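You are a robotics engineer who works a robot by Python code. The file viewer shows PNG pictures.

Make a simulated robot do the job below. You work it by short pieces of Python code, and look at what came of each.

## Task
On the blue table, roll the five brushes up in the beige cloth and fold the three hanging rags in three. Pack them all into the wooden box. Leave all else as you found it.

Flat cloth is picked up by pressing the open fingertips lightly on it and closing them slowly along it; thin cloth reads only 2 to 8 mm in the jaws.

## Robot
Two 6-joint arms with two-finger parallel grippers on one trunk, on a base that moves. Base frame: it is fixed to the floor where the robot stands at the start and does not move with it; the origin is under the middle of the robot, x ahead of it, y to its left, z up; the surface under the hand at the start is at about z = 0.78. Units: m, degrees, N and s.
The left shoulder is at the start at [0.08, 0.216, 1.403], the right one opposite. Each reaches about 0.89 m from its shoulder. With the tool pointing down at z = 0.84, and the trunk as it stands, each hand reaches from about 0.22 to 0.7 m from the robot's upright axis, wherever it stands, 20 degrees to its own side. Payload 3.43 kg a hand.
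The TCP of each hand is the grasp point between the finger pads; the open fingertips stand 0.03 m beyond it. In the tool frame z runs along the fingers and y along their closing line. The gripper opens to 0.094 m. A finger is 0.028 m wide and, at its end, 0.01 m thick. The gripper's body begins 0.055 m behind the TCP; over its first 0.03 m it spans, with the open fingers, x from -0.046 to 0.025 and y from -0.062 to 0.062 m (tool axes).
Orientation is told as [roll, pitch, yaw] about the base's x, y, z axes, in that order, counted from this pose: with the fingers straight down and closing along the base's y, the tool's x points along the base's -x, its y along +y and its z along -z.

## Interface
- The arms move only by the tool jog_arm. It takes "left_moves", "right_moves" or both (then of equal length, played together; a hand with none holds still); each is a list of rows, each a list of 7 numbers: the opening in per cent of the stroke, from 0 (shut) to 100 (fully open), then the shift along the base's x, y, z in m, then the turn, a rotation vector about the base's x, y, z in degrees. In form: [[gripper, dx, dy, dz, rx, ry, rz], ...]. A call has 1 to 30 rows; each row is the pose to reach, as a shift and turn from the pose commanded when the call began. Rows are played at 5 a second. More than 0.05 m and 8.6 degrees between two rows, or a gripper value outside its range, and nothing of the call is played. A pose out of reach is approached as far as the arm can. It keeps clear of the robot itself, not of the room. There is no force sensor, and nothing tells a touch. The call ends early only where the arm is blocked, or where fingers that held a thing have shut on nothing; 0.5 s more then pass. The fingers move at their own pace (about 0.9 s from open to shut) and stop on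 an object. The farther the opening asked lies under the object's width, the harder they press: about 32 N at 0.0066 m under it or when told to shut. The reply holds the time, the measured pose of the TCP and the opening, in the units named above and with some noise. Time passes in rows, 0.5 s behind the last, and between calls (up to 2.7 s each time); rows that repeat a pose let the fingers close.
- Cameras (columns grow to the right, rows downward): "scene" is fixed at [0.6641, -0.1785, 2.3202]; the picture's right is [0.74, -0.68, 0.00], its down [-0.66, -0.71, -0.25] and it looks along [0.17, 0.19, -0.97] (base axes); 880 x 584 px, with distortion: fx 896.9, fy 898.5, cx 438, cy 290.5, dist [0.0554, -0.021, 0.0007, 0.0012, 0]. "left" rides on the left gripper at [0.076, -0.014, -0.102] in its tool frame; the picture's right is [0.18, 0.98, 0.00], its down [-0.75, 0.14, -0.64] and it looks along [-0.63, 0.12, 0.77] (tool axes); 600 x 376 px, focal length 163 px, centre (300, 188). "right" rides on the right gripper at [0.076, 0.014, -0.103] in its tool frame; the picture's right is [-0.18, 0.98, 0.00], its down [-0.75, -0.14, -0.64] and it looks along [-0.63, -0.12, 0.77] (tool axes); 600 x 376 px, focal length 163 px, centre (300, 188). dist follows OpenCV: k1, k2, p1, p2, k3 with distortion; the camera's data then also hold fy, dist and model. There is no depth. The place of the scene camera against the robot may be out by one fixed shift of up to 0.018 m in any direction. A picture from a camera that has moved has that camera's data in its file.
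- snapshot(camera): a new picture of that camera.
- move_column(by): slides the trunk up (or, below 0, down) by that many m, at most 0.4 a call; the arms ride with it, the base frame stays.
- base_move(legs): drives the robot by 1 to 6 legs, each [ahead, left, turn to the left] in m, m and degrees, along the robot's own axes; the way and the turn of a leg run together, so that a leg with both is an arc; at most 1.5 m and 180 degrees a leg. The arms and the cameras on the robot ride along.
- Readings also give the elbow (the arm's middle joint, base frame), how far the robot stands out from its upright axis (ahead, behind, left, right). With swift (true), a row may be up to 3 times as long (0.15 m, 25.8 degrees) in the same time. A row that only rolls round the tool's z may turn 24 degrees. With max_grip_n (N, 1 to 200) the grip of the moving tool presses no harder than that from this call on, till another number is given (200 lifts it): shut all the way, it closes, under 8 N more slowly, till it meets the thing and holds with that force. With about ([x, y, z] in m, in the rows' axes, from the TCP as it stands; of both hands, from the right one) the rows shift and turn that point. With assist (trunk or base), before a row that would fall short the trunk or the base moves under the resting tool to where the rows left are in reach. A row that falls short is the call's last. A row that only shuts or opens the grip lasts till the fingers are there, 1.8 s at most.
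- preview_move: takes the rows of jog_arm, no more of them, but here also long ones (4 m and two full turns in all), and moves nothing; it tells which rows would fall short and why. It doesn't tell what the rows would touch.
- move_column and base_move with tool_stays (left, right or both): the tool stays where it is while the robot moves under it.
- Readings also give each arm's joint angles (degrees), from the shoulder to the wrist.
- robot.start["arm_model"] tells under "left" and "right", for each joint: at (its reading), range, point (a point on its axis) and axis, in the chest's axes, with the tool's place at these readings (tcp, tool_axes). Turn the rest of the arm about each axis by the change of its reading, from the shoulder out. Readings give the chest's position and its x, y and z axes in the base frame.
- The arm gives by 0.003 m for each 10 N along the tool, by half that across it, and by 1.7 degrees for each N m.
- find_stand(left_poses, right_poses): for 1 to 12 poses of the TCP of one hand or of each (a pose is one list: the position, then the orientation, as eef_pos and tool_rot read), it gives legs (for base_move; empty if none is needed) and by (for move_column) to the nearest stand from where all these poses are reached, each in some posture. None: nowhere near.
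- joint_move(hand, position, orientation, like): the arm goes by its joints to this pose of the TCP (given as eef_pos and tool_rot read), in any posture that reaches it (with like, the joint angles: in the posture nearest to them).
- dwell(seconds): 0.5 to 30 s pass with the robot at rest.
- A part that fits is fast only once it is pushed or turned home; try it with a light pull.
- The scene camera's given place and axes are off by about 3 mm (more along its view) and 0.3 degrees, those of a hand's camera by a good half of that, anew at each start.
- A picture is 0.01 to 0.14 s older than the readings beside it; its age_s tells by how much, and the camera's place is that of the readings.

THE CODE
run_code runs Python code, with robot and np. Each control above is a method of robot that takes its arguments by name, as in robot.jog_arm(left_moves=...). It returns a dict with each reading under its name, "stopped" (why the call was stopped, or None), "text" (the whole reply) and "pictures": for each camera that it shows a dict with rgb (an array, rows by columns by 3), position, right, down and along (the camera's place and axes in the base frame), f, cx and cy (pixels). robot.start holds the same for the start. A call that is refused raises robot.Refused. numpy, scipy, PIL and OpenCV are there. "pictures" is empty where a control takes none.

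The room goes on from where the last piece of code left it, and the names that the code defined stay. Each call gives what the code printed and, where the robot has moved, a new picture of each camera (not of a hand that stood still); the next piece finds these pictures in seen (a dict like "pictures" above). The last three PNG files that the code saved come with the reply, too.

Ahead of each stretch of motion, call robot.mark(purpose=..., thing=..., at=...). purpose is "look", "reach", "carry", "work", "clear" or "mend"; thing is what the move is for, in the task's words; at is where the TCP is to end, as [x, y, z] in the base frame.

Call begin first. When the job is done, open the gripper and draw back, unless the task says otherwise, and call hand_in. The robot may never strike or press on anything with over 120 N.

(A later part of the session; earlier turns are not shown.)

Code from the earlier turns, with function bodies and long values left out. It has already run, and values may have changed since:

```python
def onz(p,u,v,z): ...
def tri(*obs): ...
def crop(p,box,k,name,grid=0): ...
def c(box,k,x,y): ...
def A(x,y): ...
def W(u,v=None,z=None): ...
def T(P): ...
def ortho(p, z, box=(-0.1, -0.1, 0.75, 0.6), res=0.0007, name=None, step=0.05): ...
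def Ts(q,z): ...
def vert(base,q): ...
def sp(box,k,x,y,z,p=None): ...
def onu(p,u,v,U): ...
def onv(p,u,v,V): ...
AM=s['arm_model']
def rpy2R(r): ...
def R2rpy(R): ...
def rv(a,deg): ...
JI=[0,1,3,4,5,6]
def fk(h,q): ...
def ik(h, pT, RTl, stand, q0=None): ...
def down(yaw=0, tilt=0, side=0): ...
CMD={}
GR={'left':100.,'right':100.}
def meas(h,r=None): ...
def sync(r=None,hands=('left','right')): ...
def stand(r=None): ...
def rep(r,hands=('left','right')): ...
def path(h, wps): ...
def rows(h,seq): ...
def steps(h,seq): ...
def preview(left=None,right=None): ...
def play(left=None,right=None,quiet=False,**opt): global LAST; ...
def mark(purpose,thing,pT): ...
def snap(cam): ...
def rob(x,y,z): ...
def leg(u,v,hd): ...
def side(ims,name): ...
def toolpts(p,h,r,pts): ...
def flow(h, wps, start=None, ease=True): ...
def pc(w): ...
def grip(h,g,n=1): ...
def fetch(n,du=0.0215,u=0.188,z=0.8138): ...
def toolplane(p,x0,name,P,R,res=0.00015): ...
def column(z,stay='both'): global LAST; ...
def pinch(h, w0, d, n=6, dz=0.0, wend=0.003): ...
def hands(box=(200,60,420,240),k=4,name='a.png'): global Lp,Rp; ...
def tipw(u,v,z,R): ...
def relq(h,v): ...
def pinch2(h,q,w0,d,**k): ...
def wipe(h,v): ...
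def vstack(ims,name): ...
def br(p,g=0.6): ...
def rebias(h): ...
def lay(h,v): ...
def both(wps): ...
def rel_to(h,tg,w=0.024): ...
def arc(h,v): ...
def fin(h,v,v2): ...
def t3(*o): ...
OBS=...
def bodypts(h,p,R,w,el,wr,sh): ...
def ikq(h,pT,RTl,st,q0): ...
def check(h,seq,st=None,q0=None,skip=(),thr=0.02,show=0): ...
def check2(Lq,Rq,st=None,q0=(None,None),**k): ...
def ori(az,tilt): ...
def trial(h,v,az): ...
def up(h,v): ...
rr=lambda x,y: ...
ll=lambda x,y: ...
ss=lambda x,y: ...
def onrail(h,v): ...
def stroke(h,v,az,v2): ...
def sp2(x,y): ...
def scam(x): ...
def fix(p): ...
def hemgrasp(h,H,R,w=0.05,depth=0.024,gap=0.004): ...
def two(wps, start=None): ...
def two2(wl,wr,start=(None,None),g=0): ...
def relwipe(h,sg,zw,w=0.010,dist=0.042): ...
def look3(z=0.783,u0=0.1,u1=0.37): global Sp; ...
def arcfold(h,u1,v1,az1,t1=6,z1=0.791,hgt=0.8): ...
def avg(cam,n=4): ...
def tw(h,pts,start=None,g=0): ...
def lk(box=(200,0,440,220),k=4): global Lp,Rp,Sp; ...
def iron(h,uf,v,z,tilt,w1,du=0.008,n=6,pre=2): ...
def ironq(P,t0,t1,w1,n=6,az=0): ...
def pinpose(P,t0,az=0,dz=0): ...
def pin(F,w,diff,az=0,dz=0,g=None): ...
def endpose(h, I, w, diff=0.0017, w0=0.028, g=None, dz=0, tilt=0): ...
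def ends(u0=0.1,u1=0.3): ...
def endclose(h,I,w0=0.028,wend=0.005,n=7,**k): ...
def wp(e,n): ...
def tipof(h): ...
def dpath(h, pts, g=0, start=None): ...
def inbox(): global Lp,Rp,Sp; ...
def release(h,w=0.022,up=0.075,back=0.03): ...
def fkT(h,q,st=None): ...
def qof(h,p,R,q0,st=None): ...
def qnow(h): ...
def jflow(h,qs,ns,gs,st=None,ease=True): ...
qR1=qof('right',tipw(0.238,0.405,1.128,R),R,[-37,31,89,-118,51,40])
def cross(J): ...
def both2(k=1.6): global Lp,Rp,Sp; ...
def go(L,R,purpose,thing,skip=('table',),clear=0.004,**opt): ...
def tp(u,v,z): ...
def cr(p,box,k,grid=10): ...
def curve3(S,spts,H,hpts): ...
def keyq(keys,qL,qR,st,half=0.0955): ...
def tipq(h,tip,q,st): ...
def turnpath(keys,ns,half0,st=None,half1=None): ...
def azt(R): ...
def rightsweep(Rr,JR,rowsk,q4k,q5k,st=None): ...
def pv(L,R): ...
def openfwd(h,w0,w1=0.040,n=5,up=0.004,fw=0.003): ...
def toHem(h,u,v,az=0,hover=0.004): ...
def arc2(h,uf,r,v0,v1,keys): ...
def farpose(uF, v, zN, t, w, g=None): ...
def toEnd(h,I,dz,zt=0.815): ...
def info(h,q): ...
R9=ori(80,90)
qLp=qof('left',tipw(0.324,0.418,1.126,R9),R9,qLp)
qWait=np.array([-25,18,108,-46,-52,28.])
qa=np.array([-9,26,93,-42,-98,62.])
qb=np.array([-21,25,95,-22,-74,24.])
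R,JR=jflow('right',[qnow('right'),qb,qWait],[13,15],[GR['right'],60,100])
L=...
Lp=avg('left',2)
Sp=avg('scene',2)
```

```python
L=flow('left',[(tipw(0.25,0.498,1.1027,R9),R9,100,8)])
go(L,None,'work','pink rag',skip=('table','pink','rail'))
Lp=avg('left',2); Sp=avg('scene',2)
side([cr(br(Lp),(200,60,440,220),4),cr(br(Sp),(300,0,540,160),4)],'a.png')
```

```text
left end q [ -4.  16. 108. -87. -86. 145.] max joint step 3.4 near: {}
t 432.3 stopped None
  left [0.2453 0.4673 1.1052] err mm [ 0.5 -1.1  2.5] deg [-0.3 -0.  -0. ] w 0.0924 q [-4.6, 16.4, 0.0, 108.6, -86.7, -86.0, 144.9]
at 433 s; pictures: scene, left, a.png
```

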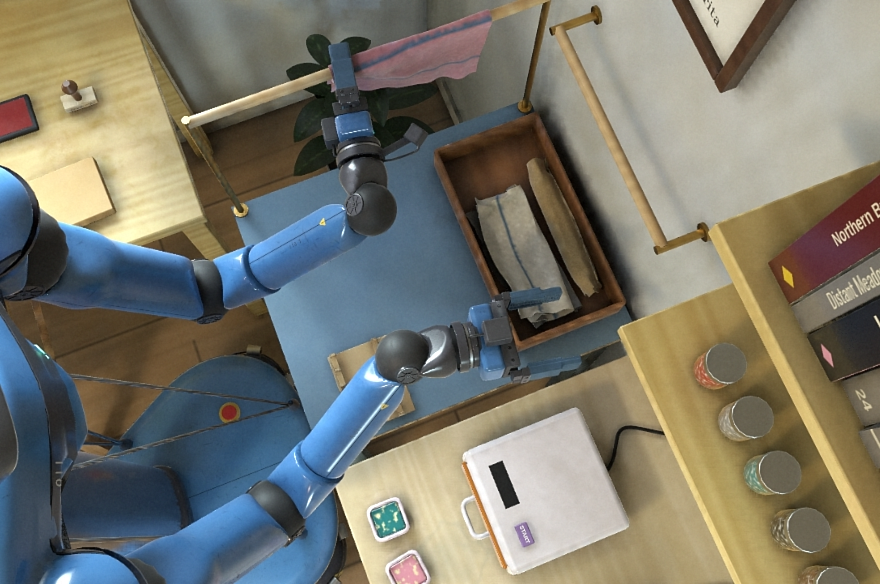

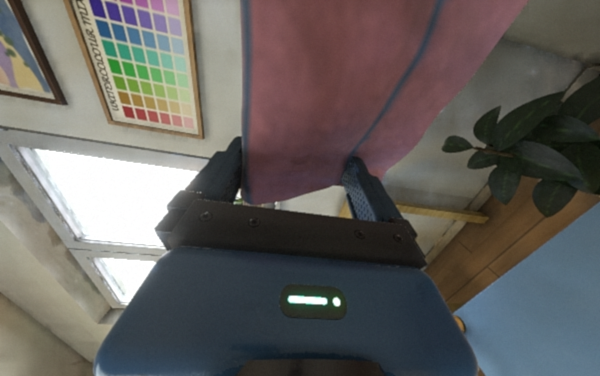

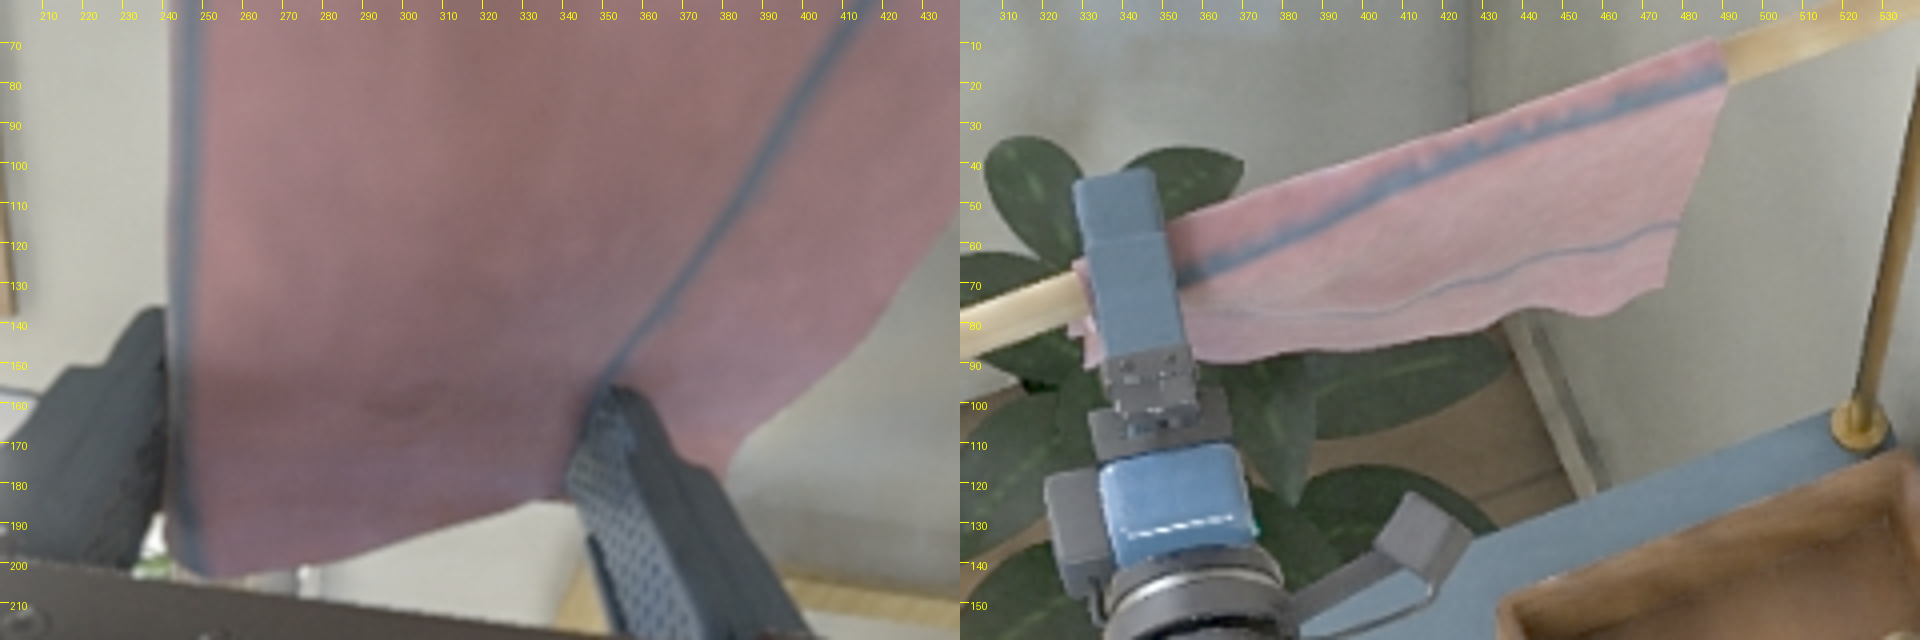

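```python
print(T(onz(Sp,489.5,12.5,1.149)).round(3),onv(Sp,491,20,0.459).round(3))
OBS['pink']=((0.04,0.448,0.99),(0.47,0.49,1.157))
qRp=qof('right',tipw(0.252,0.405,1.128,R9),R9,qR1); info('right',qRp)
L=flow('left',[(tipw(0.067,0.498,1.1027,R9),R9,100,15)]); 
for q5m in np.arange(-4,5,1.):
    qm=np.array([-27,24,100,-84,q5m,34.])
    R,JR=jflow('right',[qnow('right'),qm,qRp],[10,10],[100,100,100])
    print(q5m,cross(JR),steps('right',R),np.abs(np.diff(JR[:,3])).max().round(1))
```

```text
[0.472 0.47  1.149] [0.471 0.459 1.146]
right [ -36.   32.   87. -117.   51.   39.] tip [0.252 0.405 1.128] (80, 90, 0) el [-0.03  0.    1.  ] wr [0.21 0.17 1.13]
-4.0 [(10, 0.72)] (np.float64(0.03637182190204782), np.float64(8.193979748094202)) 4.4
-3.0 [(10, 0.54)] (np.float64(0.0358722340858326), np.float64(8.08976546471834)) 4.4
-2.0 [(10, 0.36)] (np.float64(0.03539059775352319), np.float64(7.98593761023769)) 4.4
-1.0 [(10, 0.18)] (np.float64(0.03495194665080177), np.float64(7.88250522399496)) 4.4
0.0 [(9, 1.0), (10, -0.0)] (np.float64(0.034515458064462975), np.float64(7.7794777835321005)) 4.4
1.0 [(9, 0.82)] (np.float64(0.03408121932345316), np.float64(7.676865229563704)) 4.4
2.0 [(9, 0.63)] (np.float64(0.03364931938171007), np.float64(7.574677992474353)) 4.4
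3.0 [(9, 0.45)] (np.float64(0.033219848943067336), np.float64(7.472927020434171)) 4.4
4.0 [(9, 0.27)] (np.float64(0.03279290059040012), np.float64(7.489454270348211)) 4.4
at 433 s; pictures: none, as the robot has not moved
```

```python
st2=list(stand()); st2[3]=1.1765
Rg=ori(80,114)
for un in (0.03,0.036,0.042):
    for h,u,q0 in (('left',un+0.017,[-20,0,130,-110,-100,140]),('right',un+0.243-0.017,[-37,40,70,-100,55,30])):
        for v,z in ((0.418,0.972),(0.475,1.012)):
            q,e,pts=ikq(h,tipw(u+(v-0.458)*0.176,v,z,Rg),Rg,st2,np.array(q0,float)); print(un,h,v,q.round(0),round(e,4))
print([AM['left']['range'][i] for i in JI]); print([AM['right']['range'][i] for i in JI])
```

```text
0.03 left 0.418 [ -24.  -19.  126. -117.  -96.  159.] 0.0
0.03 left 0.475 [  -9.  -19.  133. -112.  -80.  158.] 0.0
0.03 right 0.418 [-39.  31.  63. -60.  44. -19.] 0.0
0.03 right 0.475 [-43.  41.  54. -58.  41. -22.] 0.0
0.036 left 0.418 [ -23.  -18.  125. -117.  -95.  159.] 0.0
0.036 left 0.475 [  -9.  -18.  132. -112.  -80.  158.] 0.0
0.036 right 0.418 [-38.  32.  62. -60.  45. -20.] 0.0
0.036 right 0.475 [-42.  42.  52. -58.  42. -23.] 0.0
0.042 left 0.418 [ -23.  -17.  124. -117.  -94.  159.] 0.0
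0.042 left 0.475 [  -9.  -17.  131. -112.  -80.  158.] 0.0
0.042 right 0.418 [-38.  33.  60. -59.  46. -20.] 0.0
0.042 right 0.475 [-42.  43.  50. -57.  43. -24.] 0.0
[[-107.0, 107.0], [-66.0, 124.0], [2.0, 147.0], [-164.0, 164.0], [-115.0, 115.0], [-172.0, 172.0]]
[[-107.0, 107.0], [-66.0, 124.0], [2.0, 147.0], [-164.0, 164.0], [-115.0, 115.0], [-172.0, 172.0]]
at 433 s; pictures: none, as the robot has not moved
```

```python
qRp=qof('right',tipw(0.254,0.405,1.128,R9),R9,qR1)
L=flow('left',[(tipw(0.062,0.498,1.1027,R9),R9,100,15)]); L=L+[L[-1]]*5
best=None
for q5m in np.arange(-3,0,0.1):
    R,JR=jflow('right',[qnow('right'),np.array([-27,24,100,-84,q5m,34.]),qRp],[10,10],[100,100,100])
    c=cross(JR)
    if len(c)==1 and (best is None or abs(c[0][1]-0.25)<best[0]): best=(abs(c[0][1]-0.25),R,JR,c)
R,JR=best[1:3]; print(best[3])
OBS['pink']=((0.04,0.448,0.99),(0.40,0.49,1.157))
check('right',R,skip=('table',),show=2)
check2(L,R,skip=('table','pink','rail')); print(pv(L,R))
```

```text
[(10, 0.26)]
    1 [-25.  18. 108. -48. -49.  28.] el [-0.07 -0.07  0.96] wr [0.18 0.05 1.12]
    3 [-25.  19. 106. -55. -41.  30.] el [-0.07 -0.06  0.96] wr [0.18 0.05 1.12]
    5 [-26.  20. 105. -63. -30.  31.] el [-0.06 -0.06  0.97] wr [0.19 0.06 1.12]
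    7 [-26.  22. 103. -72. -18.  32.] el [-0.06 -0.06  0.97] wr [0.2  0.07 1.12]
    9 [-27.  23. 101. -80.  -7.  33.] el [-0.05 -0.05  0.97] wr [0.2  0.07 1.12]
    11 [-27.  25.  99. -88.   4.  34.] el [-0.05 -0.05  0.98] wr [0.21 0.08 1.12]
    13 [-29.  27.  96. -95.  16.  36.] el [-0.04 -0.04  0.98] wr [0.21 0.1  1.12]
    15 [ -31.   29.   93. -103.   29.   37.] el [-0.03 -0.02  0.99] wr [0.22 0.13 1.13]
    17 [ -34.   31.   90. -110.   40.   38.] el [-0.03 -0.01  1.  ] wr [0.22 0.15 1.13]
    19 [ -35.   32.   87. -115.   49.   38.] el [-0.03 -0.    1.  ] wr [0.21 0.17 1.13]
    20 [ -36.   32.   87. -116.   51.   39.] el [-0.03  0.    1.01] wr [0.21 0.17 1.13]
right end q [ -36.   32.   87. -116.   51.   39.] max joint step 6.4 near: {}
left end q [ -8. -12. 141. -89. -89. 140.] max joint step 2.9 near: {}
right end q [ -36.   32.   87. -116.   51.   39.] max joint step 6.4 near: {}
arms apart min 0.058 row 20
every row is in reach
at 433 s; pictures: scene
```

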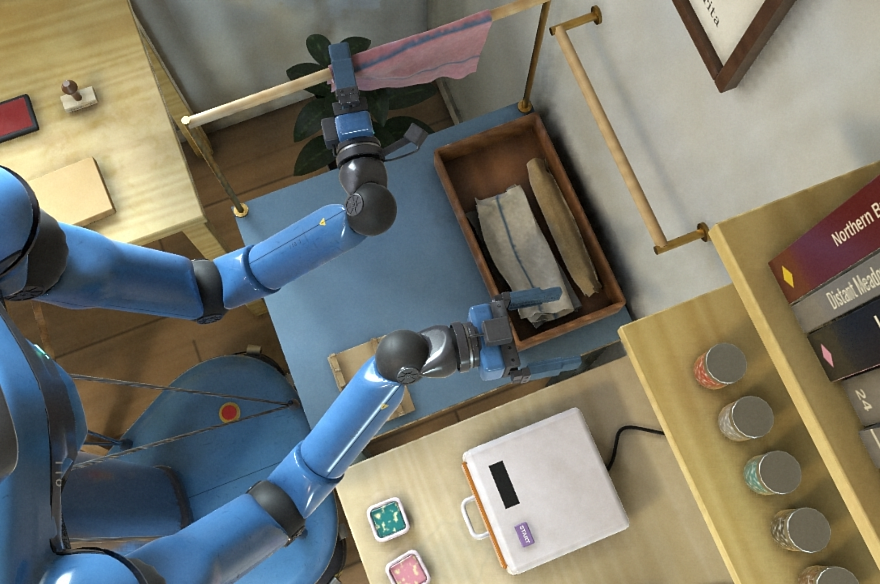

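```python
mark('work','pink rag',L[-1][0]); play(L,R)
OBS['pink']=((0.035,0.448,0.99),(0.285,0.49,1.157))
Lp=avg('left',2); Rp=avg('right',2); Sp=avg('scene',2)
side([cr(br(Rp),(200,60,440,220),4),cr(br(Sp),(170,20,410,180),4)],'a.png')
```

```text
t 437.2 stopped None
  left [0.0574 0.4675 1.1053] err mm [ 0.6 -1.   2.6] deg [-0.3 -0.   0.1] w 0.092 q [-8.6, -11.0, 0.0, 141.5, -89.0, -89.3, 139.6]
  right [0.2485 0.3752 1.1287] err mm [-0.2 -0.3  0.7] deg [ 0.1 -0.2  0.4] w 0.0917 q [-35.8, 32.5, 0.0, 86.7, -116.2, 51.7, 38.2]
at 437 s; pictures: scene, right, left, a.png
```

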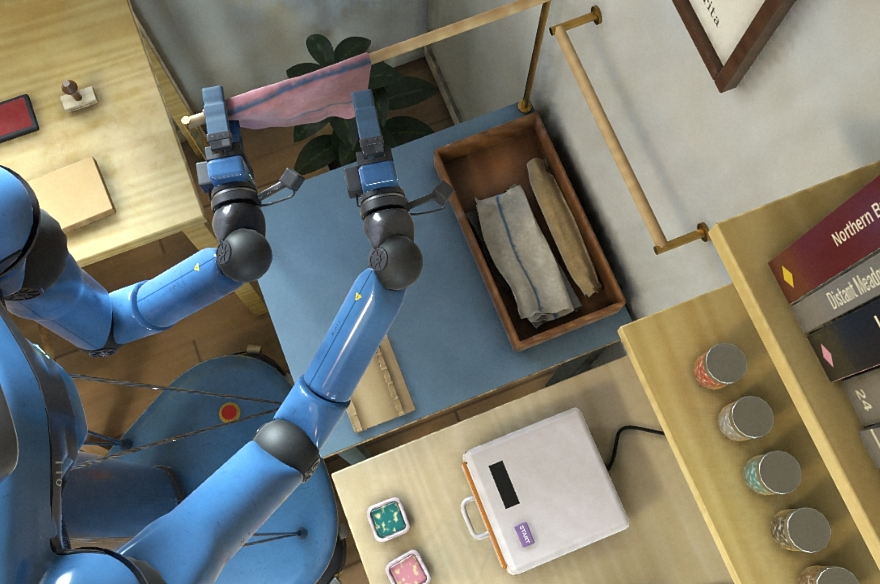

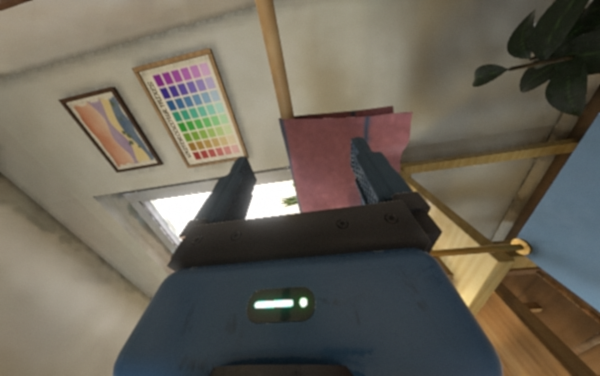

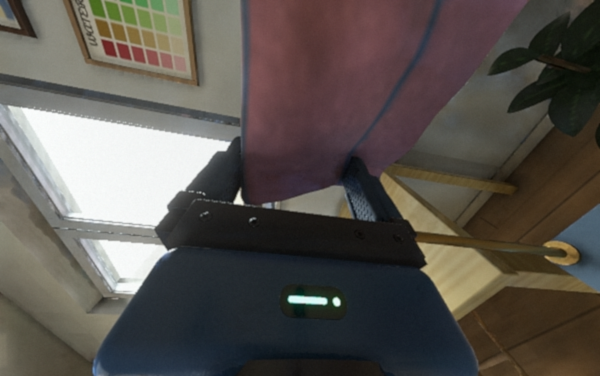

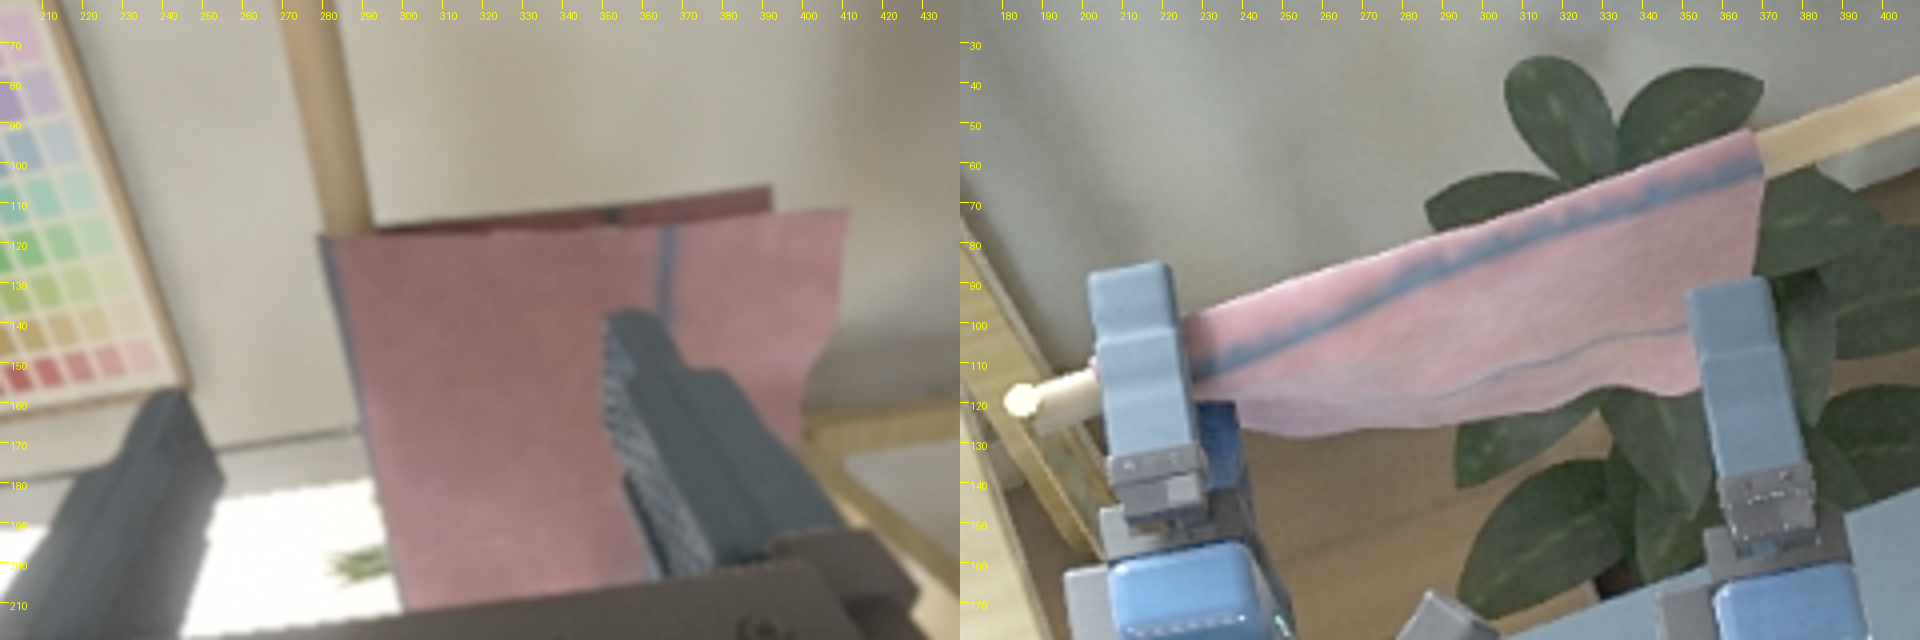

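```python
for nm,px,V in (('top edge',(279.5,118),0.467),('front corner',(411.5,111.5),0.459),('back corner',(392,105.5),0.477)):
    print(nm,onv(Rp,*px,V).round(4))
print(T(onz(Sp,368.5,54,1.149)).round(3))
```

```text
top edge [0.2861 0.467  1.1493]
front corner [0.2684 0.459  1.0058]
back corner [0.2754 0.477  1.0186]
[0.286 0.47  1.149]
at 437 s; pictures: none, as the robot has not moved
```

```python
R=flow('right',[(tipw(0.265,0.465,1.120,R9),R9,100,3),(tipw(0.272,0.499,1.111,R9),R9,100,3),(tipw(0.272,0.500,1.1026,R9),R9,100,3)])
go(None,R,'reach','pink rag',skip=('table','pink','rail'))
```

```text
right end q [ -42.   44.   61. -108.   40.   23.] max joint step 5.4 near: {}
t 439.2 stopped None
  right [0.267  0.4698 1.1051] err mm [ 0.2 -0.6  2.5] deg [ 0.1 -0.4  0.4] w 0.0924 q [-42.2, 44.1, 0.0, 61.0, -108.0, 40.8, 23.0]
at 439 s; pictures: scene, right
```

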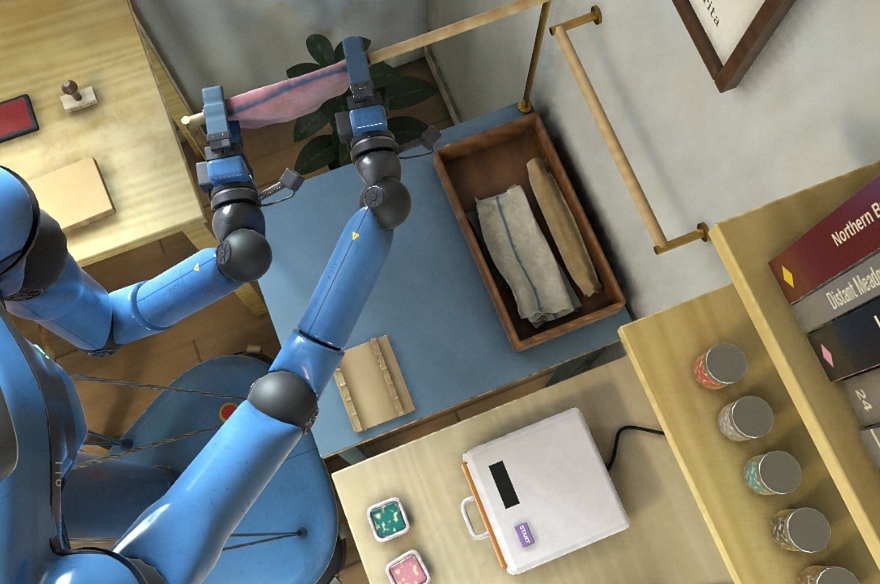

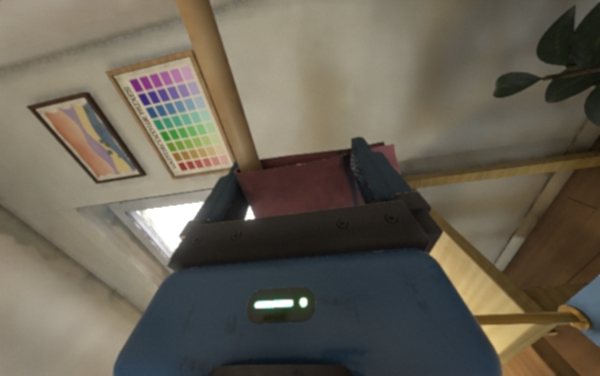

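```python
L=flow('left',[(tipw(0.062,0.481,1.1027,R9),R9,100,5)]); R=flow('right',[(tipw(0.272,0.478,1.1026,R9),R9,100,5)])
L+=flow('left',[(tipw(0.062,0.480,1.112,R9),R9,100,2),(tipw(0.058,0.455,1.116,R9),R9,100,2),(tipw(0.051,0.408,1.112,R9),R9,100,4)],start=L[-1])
R+=flow('right',[(tipw(0.272,0.477,1.112,R9),R9,100,2),(tipw(0.267,0.453,1.116,R9),R9,100,2),(tipw(0.252,0.408,1.112,R9),R9,100,4)],start=R[-1])
go(L,R,'work','pink rag',skip=('table','pink','rail'))
Lp=avg('left',2); Rp=avg('right',2); Sp=avg('scene',2)
side([cr(br(Lp),(240,40,480,220),4),cr(br(Rp),(240,40,480,220),4)],'a.png')
cr(br(Sp),(180,30,400,190),7).save('b.png')
```

```text
left end q [ -29.   -7.  139. -103. -104.  136.] max joint step 3.7 near: {}
right end q [ -36.   32.   85. -115.   50.   36.] max joint step 3.9 near: {}
t 442.6 stopped None
  left [0.046  0.3769 1.1127] err mm [ 0.2 -1.5  0.7] deg [-0.4 -0.   0.1] w 0.0917 q [-29.8, -6.9, 0.0, 139.4, -103.6, -105.0, 136.0]
  right [0.2468 0.3776 1.1125] err mm [ 0.1 -0.8  0.5] deg [-0.  -0.2  0.2] w 0.0917 q [-36.2, 31.5, 0.0, 85.5, -115.0, 50.4, 35.9]
at 443 s; pictures: scene, right, left, a.png, b.png
```

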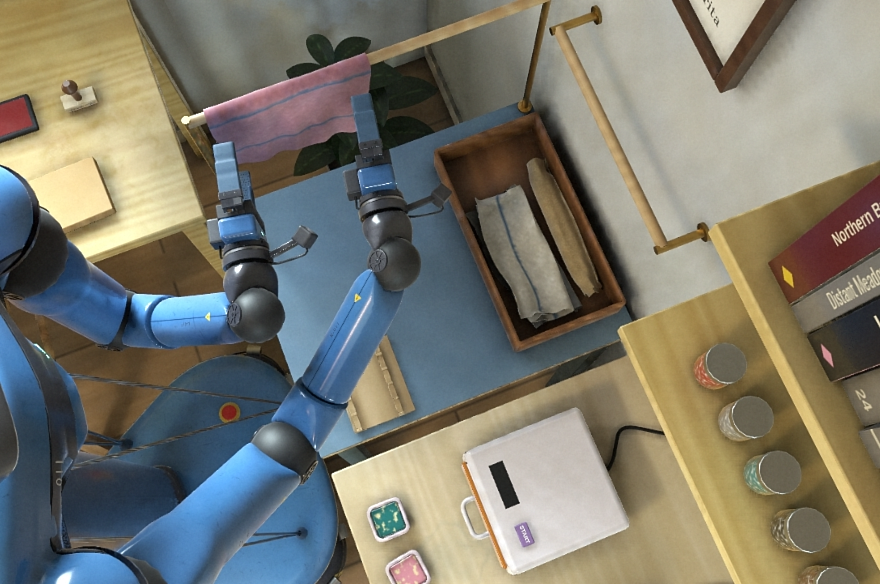

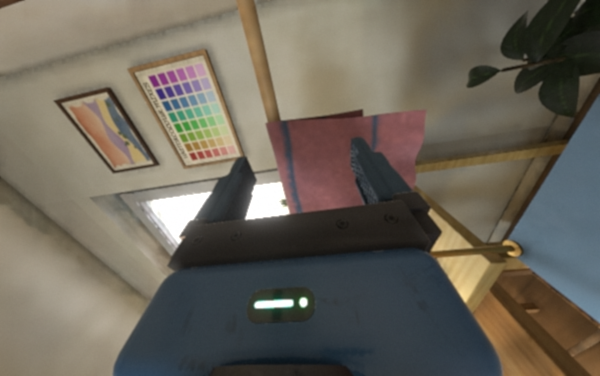

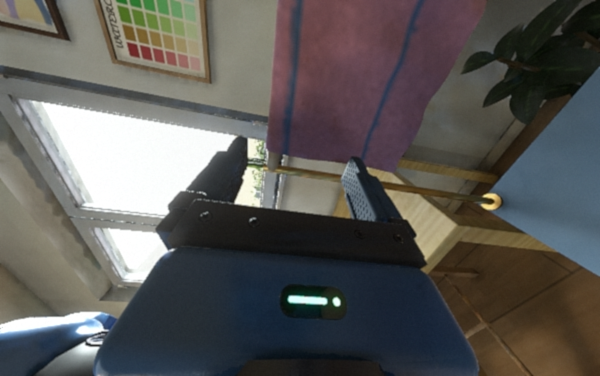

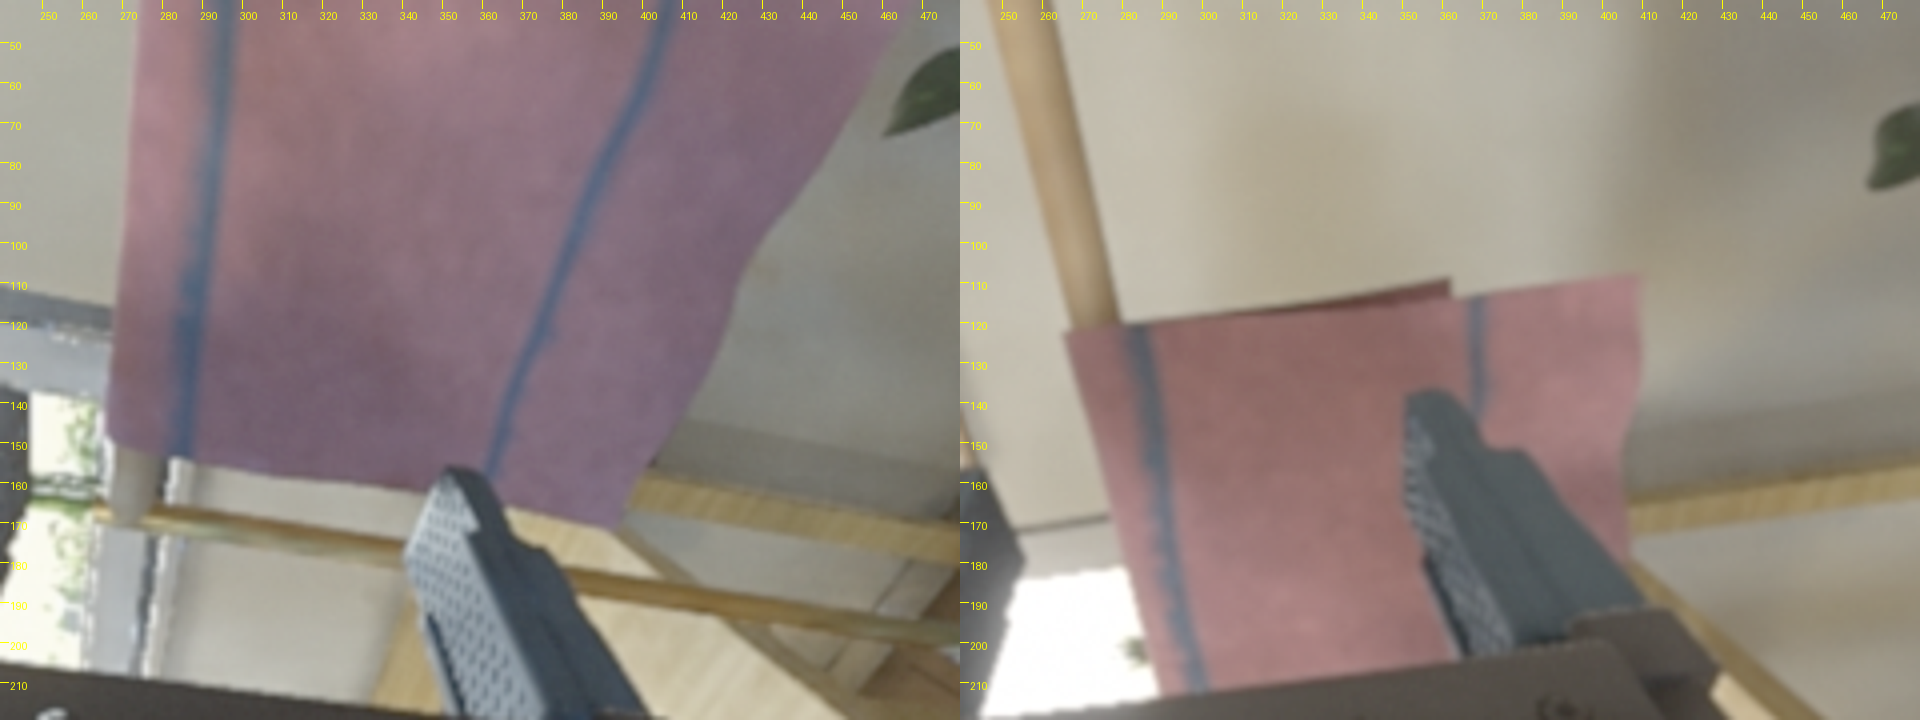

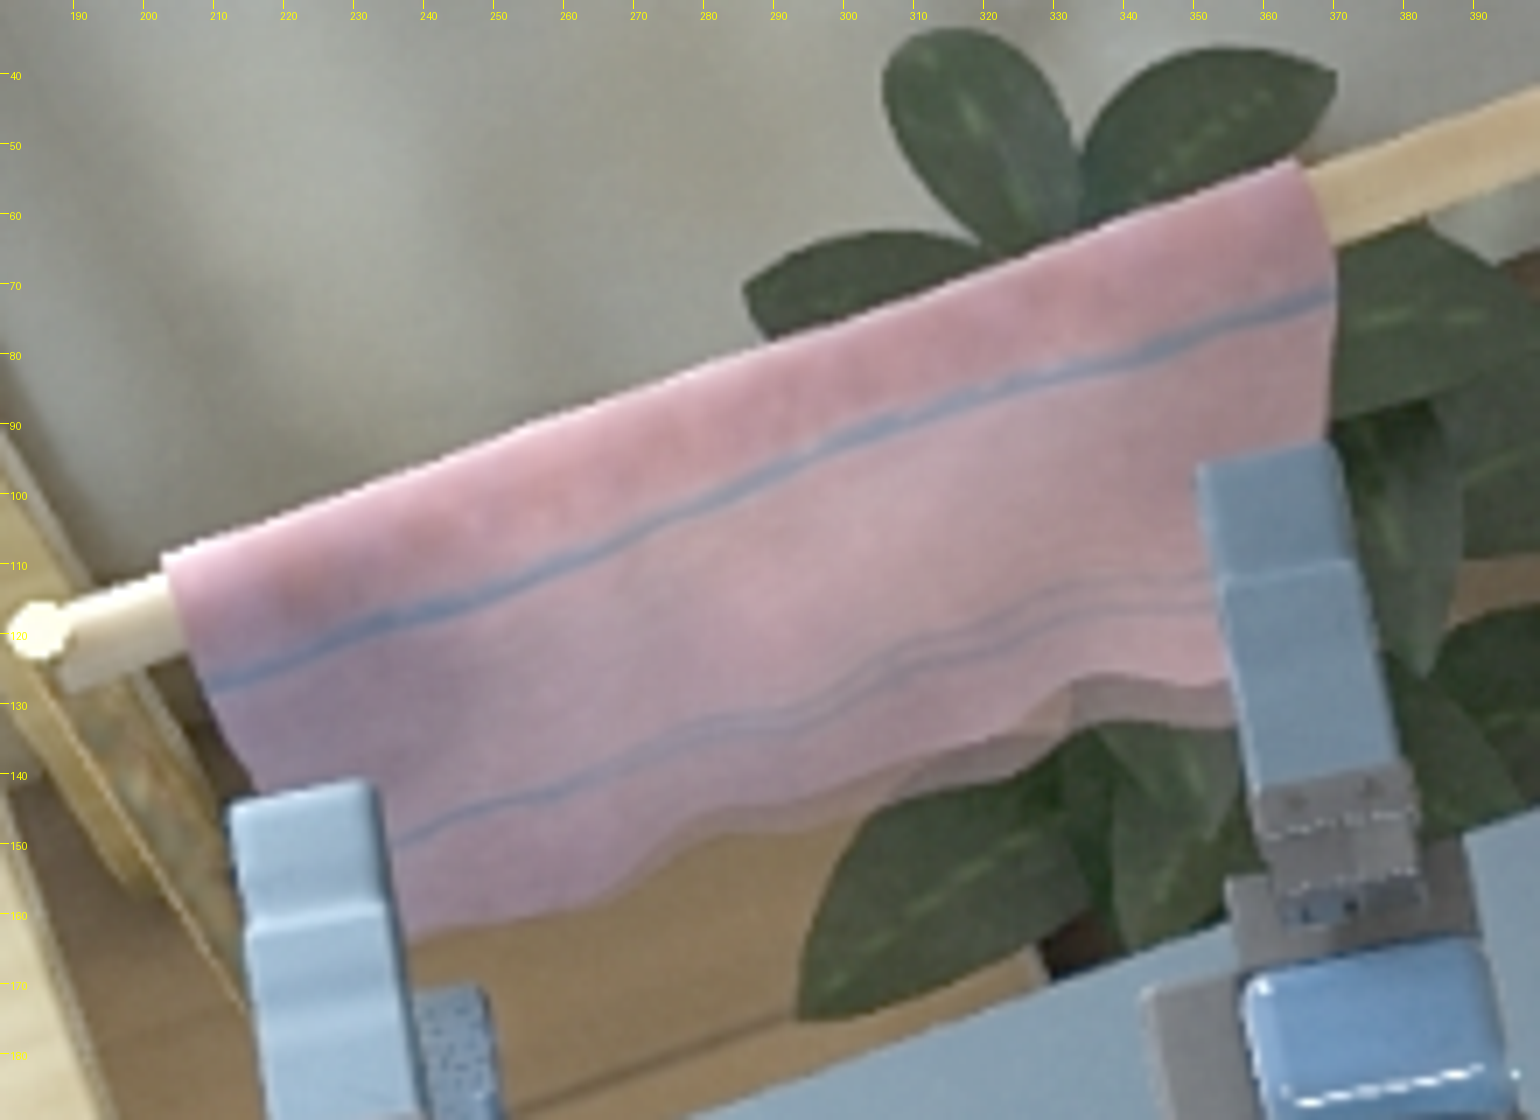

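```python
HL0,HR0=Lp,Rp
mark('reach','pink rag',CMD['right'][0]-[0,0,0.115])
column(stand()[3]-0.115,stay=None)
L=flow('left',[(tipw(0.050,0.418,0.972,Rg),Rg,pc(0.058),6)]); R=flow('right',[(tipw(0.252,0.418,0.974,Rg),Rg,pc(0.058),6)])
go(L,R,'reach','pink rag',max_grip_n=200)
Lp=avg('left',2); Rp=avg('right',2); Sp=avg('scene',2)
side([cr(br(Lp),(200,40,440,220),4),cr(br(Rp),(200,40,440,220),4)],'a.png')
cr(br(Sp),(180,30,400,190),7).save('b.png')
```

```text
None (np.float64(-0.28887158754369746), np.float64(0.08606123349095073), np.float64(-0.21307406165874454), np.float64(1.1771))
t 445.6 stopped None
  left [0.0456 0.3775 0.9982] err mm [  -0.2   -0.9 -113.8] deg [-0.4 -0.1  0.1] w 0.0917 q [-29.7, -7.0, 0.0, 139.4, -103.5, -105.0, 136.0]
  right [0.2467 0.3779 0.9985] err mm [  -0.1   -0.6 -113.5] deg [-0.1 -0.3  0.3] w 0.0917 q [-36.2, 31.5, 0.0, 85.4, -114.9, 50.4, 35.8]
left end q [ -23.  -18.  124. -117.  -95.  159.] max joint step 4.3 near: {}
right end q [-39.  32.  63. -60.  44. -19.] max joint step 10.5 near: {}
t 447.2 stopped None
  left [0.0455 0.3908 0.959 ] err mm [ 0.2 -0.2 -0.8] deg [ 0.1 -0.   0. ] w 0.0573 q [-23.0, -17.7, 0.0, 124.1, -117.0, -94.9, 159.5]
  right [0.2478 0.3918 0.9613] err mm [ 0.5  0.8 -0.5] deg [0.1 0.3 0.1] w 0.0577 q [-38.7, 31.8, 0.0, 62.9, -60.0, 44.3, -18.8]
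at 447 s; pictures: scene, right, left, a.png, b.png
```

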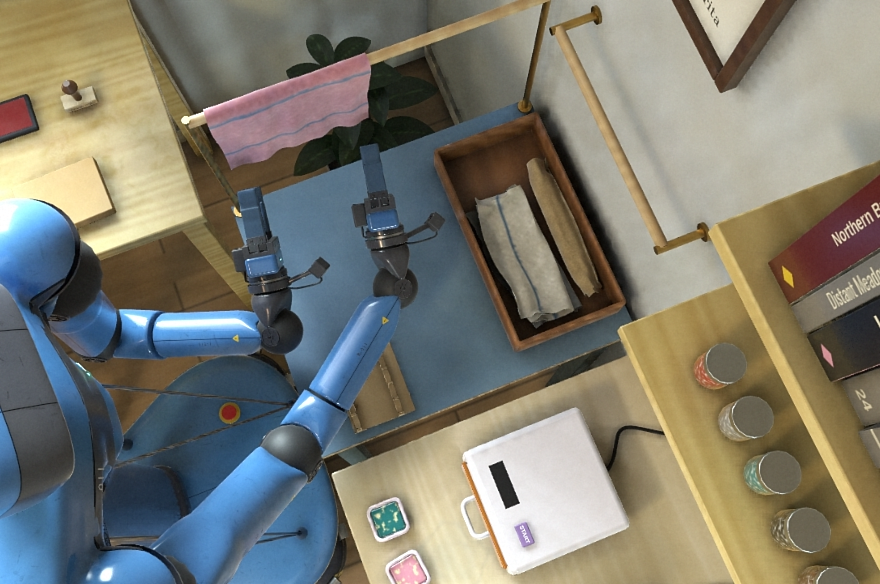

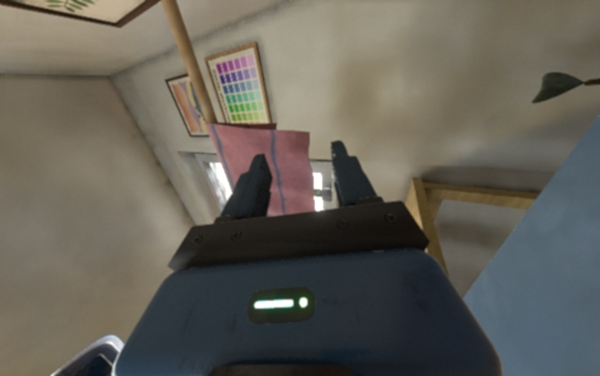

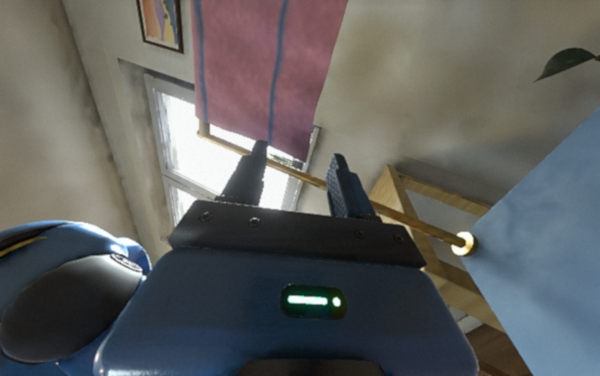

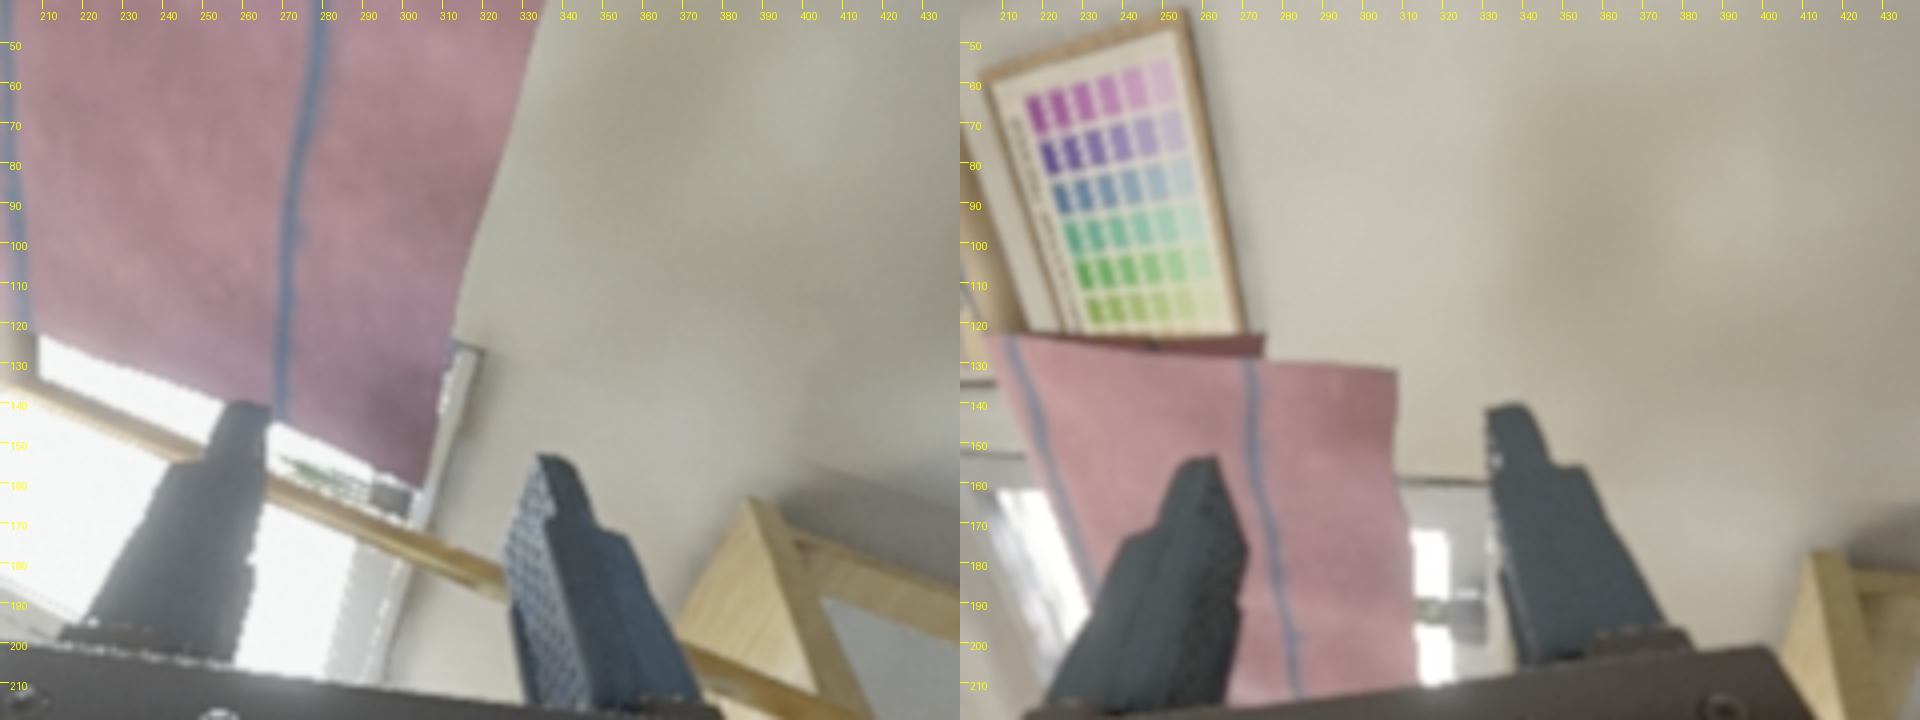

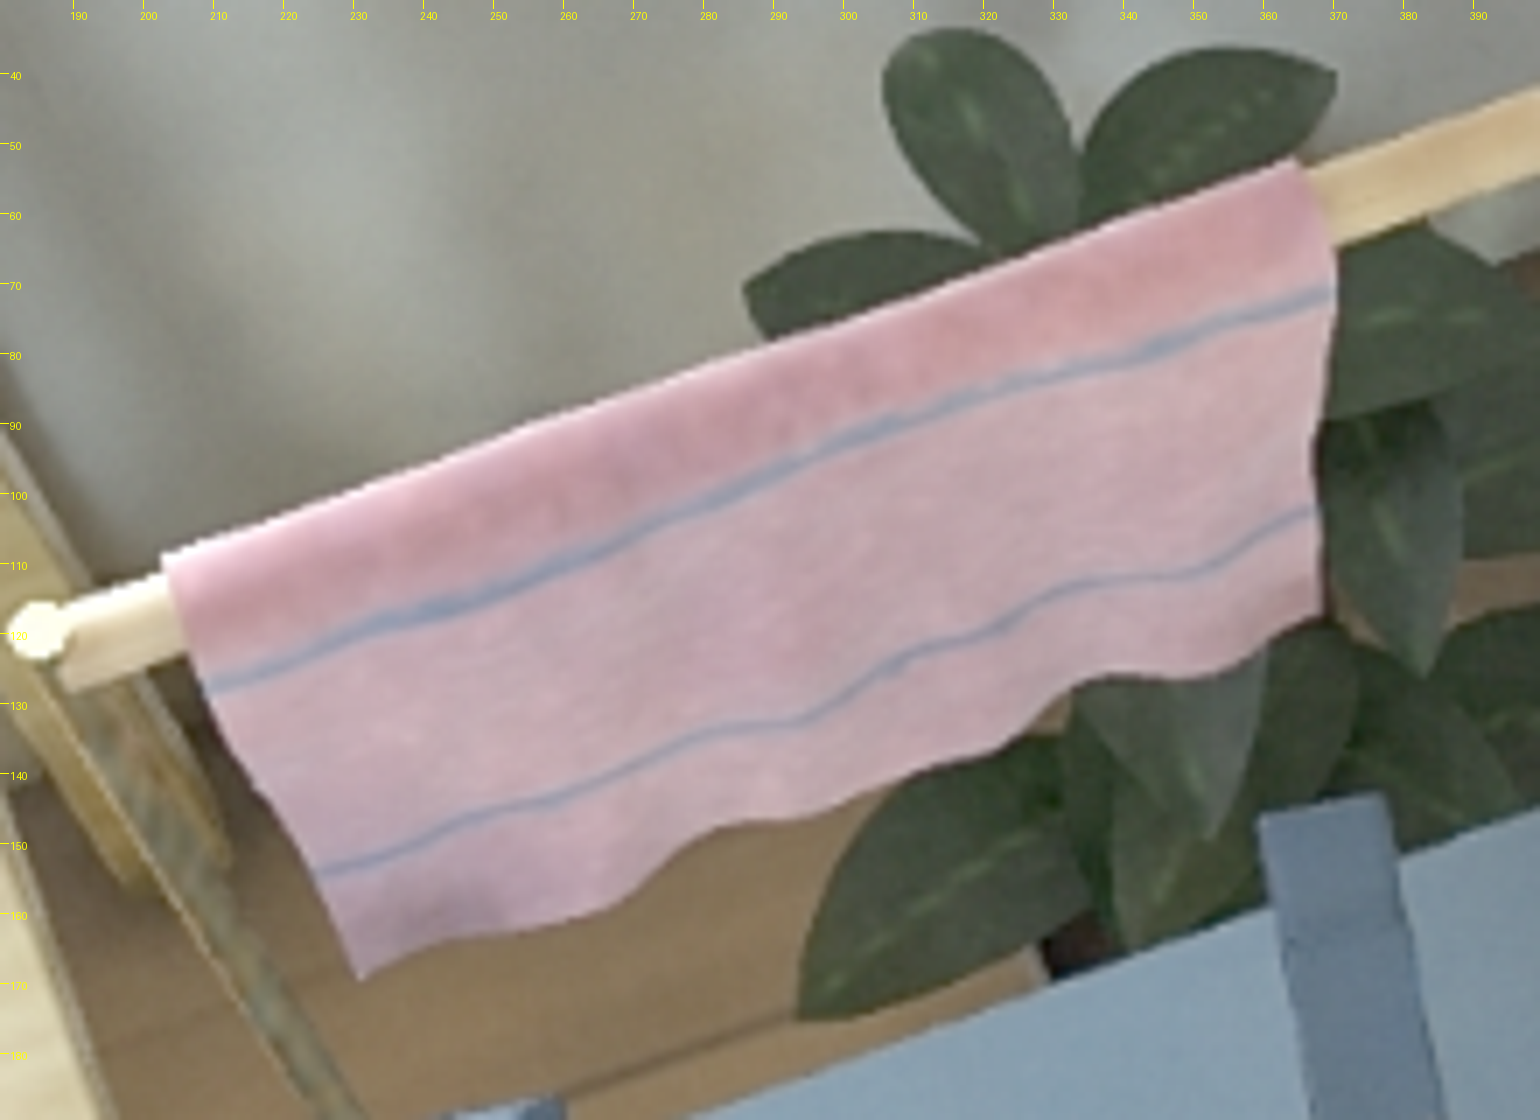

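```python
print(t3((Lp,304.5,161.5),(Sp,230.3,169))); print(t3((Rp,308.5,131.8),(Sp,367.5,116.5)))
print(t3((Lp,269,145),(Sp,224,153.7)),t3((Rp,271.5,129),(Sp,367,102)))
cL=curve3(Sp,[(230.5,168.7),(236,166),(242,163.3),(248,162.3),(256,161.3)],Lp,[(304.5,161.5),(307.5,150),(310,135),(313,120),(317,103),(324,84),(330,62)])
cR=curve3(Sp,[(367.3,116.7),(362,120),(356,124),(350,126),(342,125.7)],Rp,[(308.5,131.8),(308.5,140),(307.2,148),(308,158),(311.5,170),(312.7,182),(313,200)])
print(onv(Rp,275.3,123,0.477))
```

```text
(array([0.0348, 0.4547, 0.9783]), [0.0017, 0.0017])
(array([0.268 , 0.4605, 0.9806]), [0.0007, 0.0007])
(array([0.0371, 0.4578, 1.0289]), [0.0011, 0.0011]) (array([0.2715, 0.4609, 1.0286]), [0.0011, 0.0011])
(230.5, 168.7) [0.0337 0.4546 0.978 ] 2.38
(236, 166) [0.0432 0.4556 0.9785] 0.17
(242, 163.3) [0.0536 0.4561 0.9795] 0.06
(248, 162.3) [0.063  0.4541 0.98  ] 0.04
(256, 161.3) [0.0754 0.451  0.9805] 0.26
(367.3, 116.7) [0.2668 0.4601 0.9805] 0.18
(362, 120) [0.2569 0.4575 0.981 ] 0.22
(356, 124) [0.2454 0.4542 0.9815] 0.22
(350, 126) [0.2353 0.4549 0.9805] 0.11
(342, 125.7) [0.2235 0.4597 0.981 ] 0.17
[0.2764 0.477  1.0328]
at 447 s; pictures: none, as the robot has not moved
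```

```python
QL=hemgrasp('left',(0.053,0.456,0.9795),Rg,w=0.058,depth=0.024,gap=0.0045); QR=hemgrasp('right',(0.2505,0.456,0.9812),Rg,w=0.058,depth=0.024,gap=0.0045)
go(QL[:8],QR[:8],'reach','pink rag',skip=('table','pink'))
lk((200,80,420,220),4)
```

```text
left end q [ -11.  -18.  132. -113.  -82.  157.] max joint step 3.3 near: {}
right end q [-42.  38.  58. -60.  40. -19.] max joint step 1.6 near: {}
t 449.0 stopped None
  left [0.051  0.4412 0.9991] err mm [ 0.7  0.4 -0.3] deg [-0. -0.  0.] w 0.0573 q [-11.0, -17.6, 0.0, 131.6, -112.5, -81.5, 157.5]
  right [0.2482 0.4416 1.0007] err mm [ 0.4  0.9 -0.4] deg [-0.   0.3  0.1] w 0.0577 q [-42.5, 38.6, 0.0, 58.2, -60.4, 40.0, -18.9]
at 449 s; pictures: scene, right, left, a.png
```

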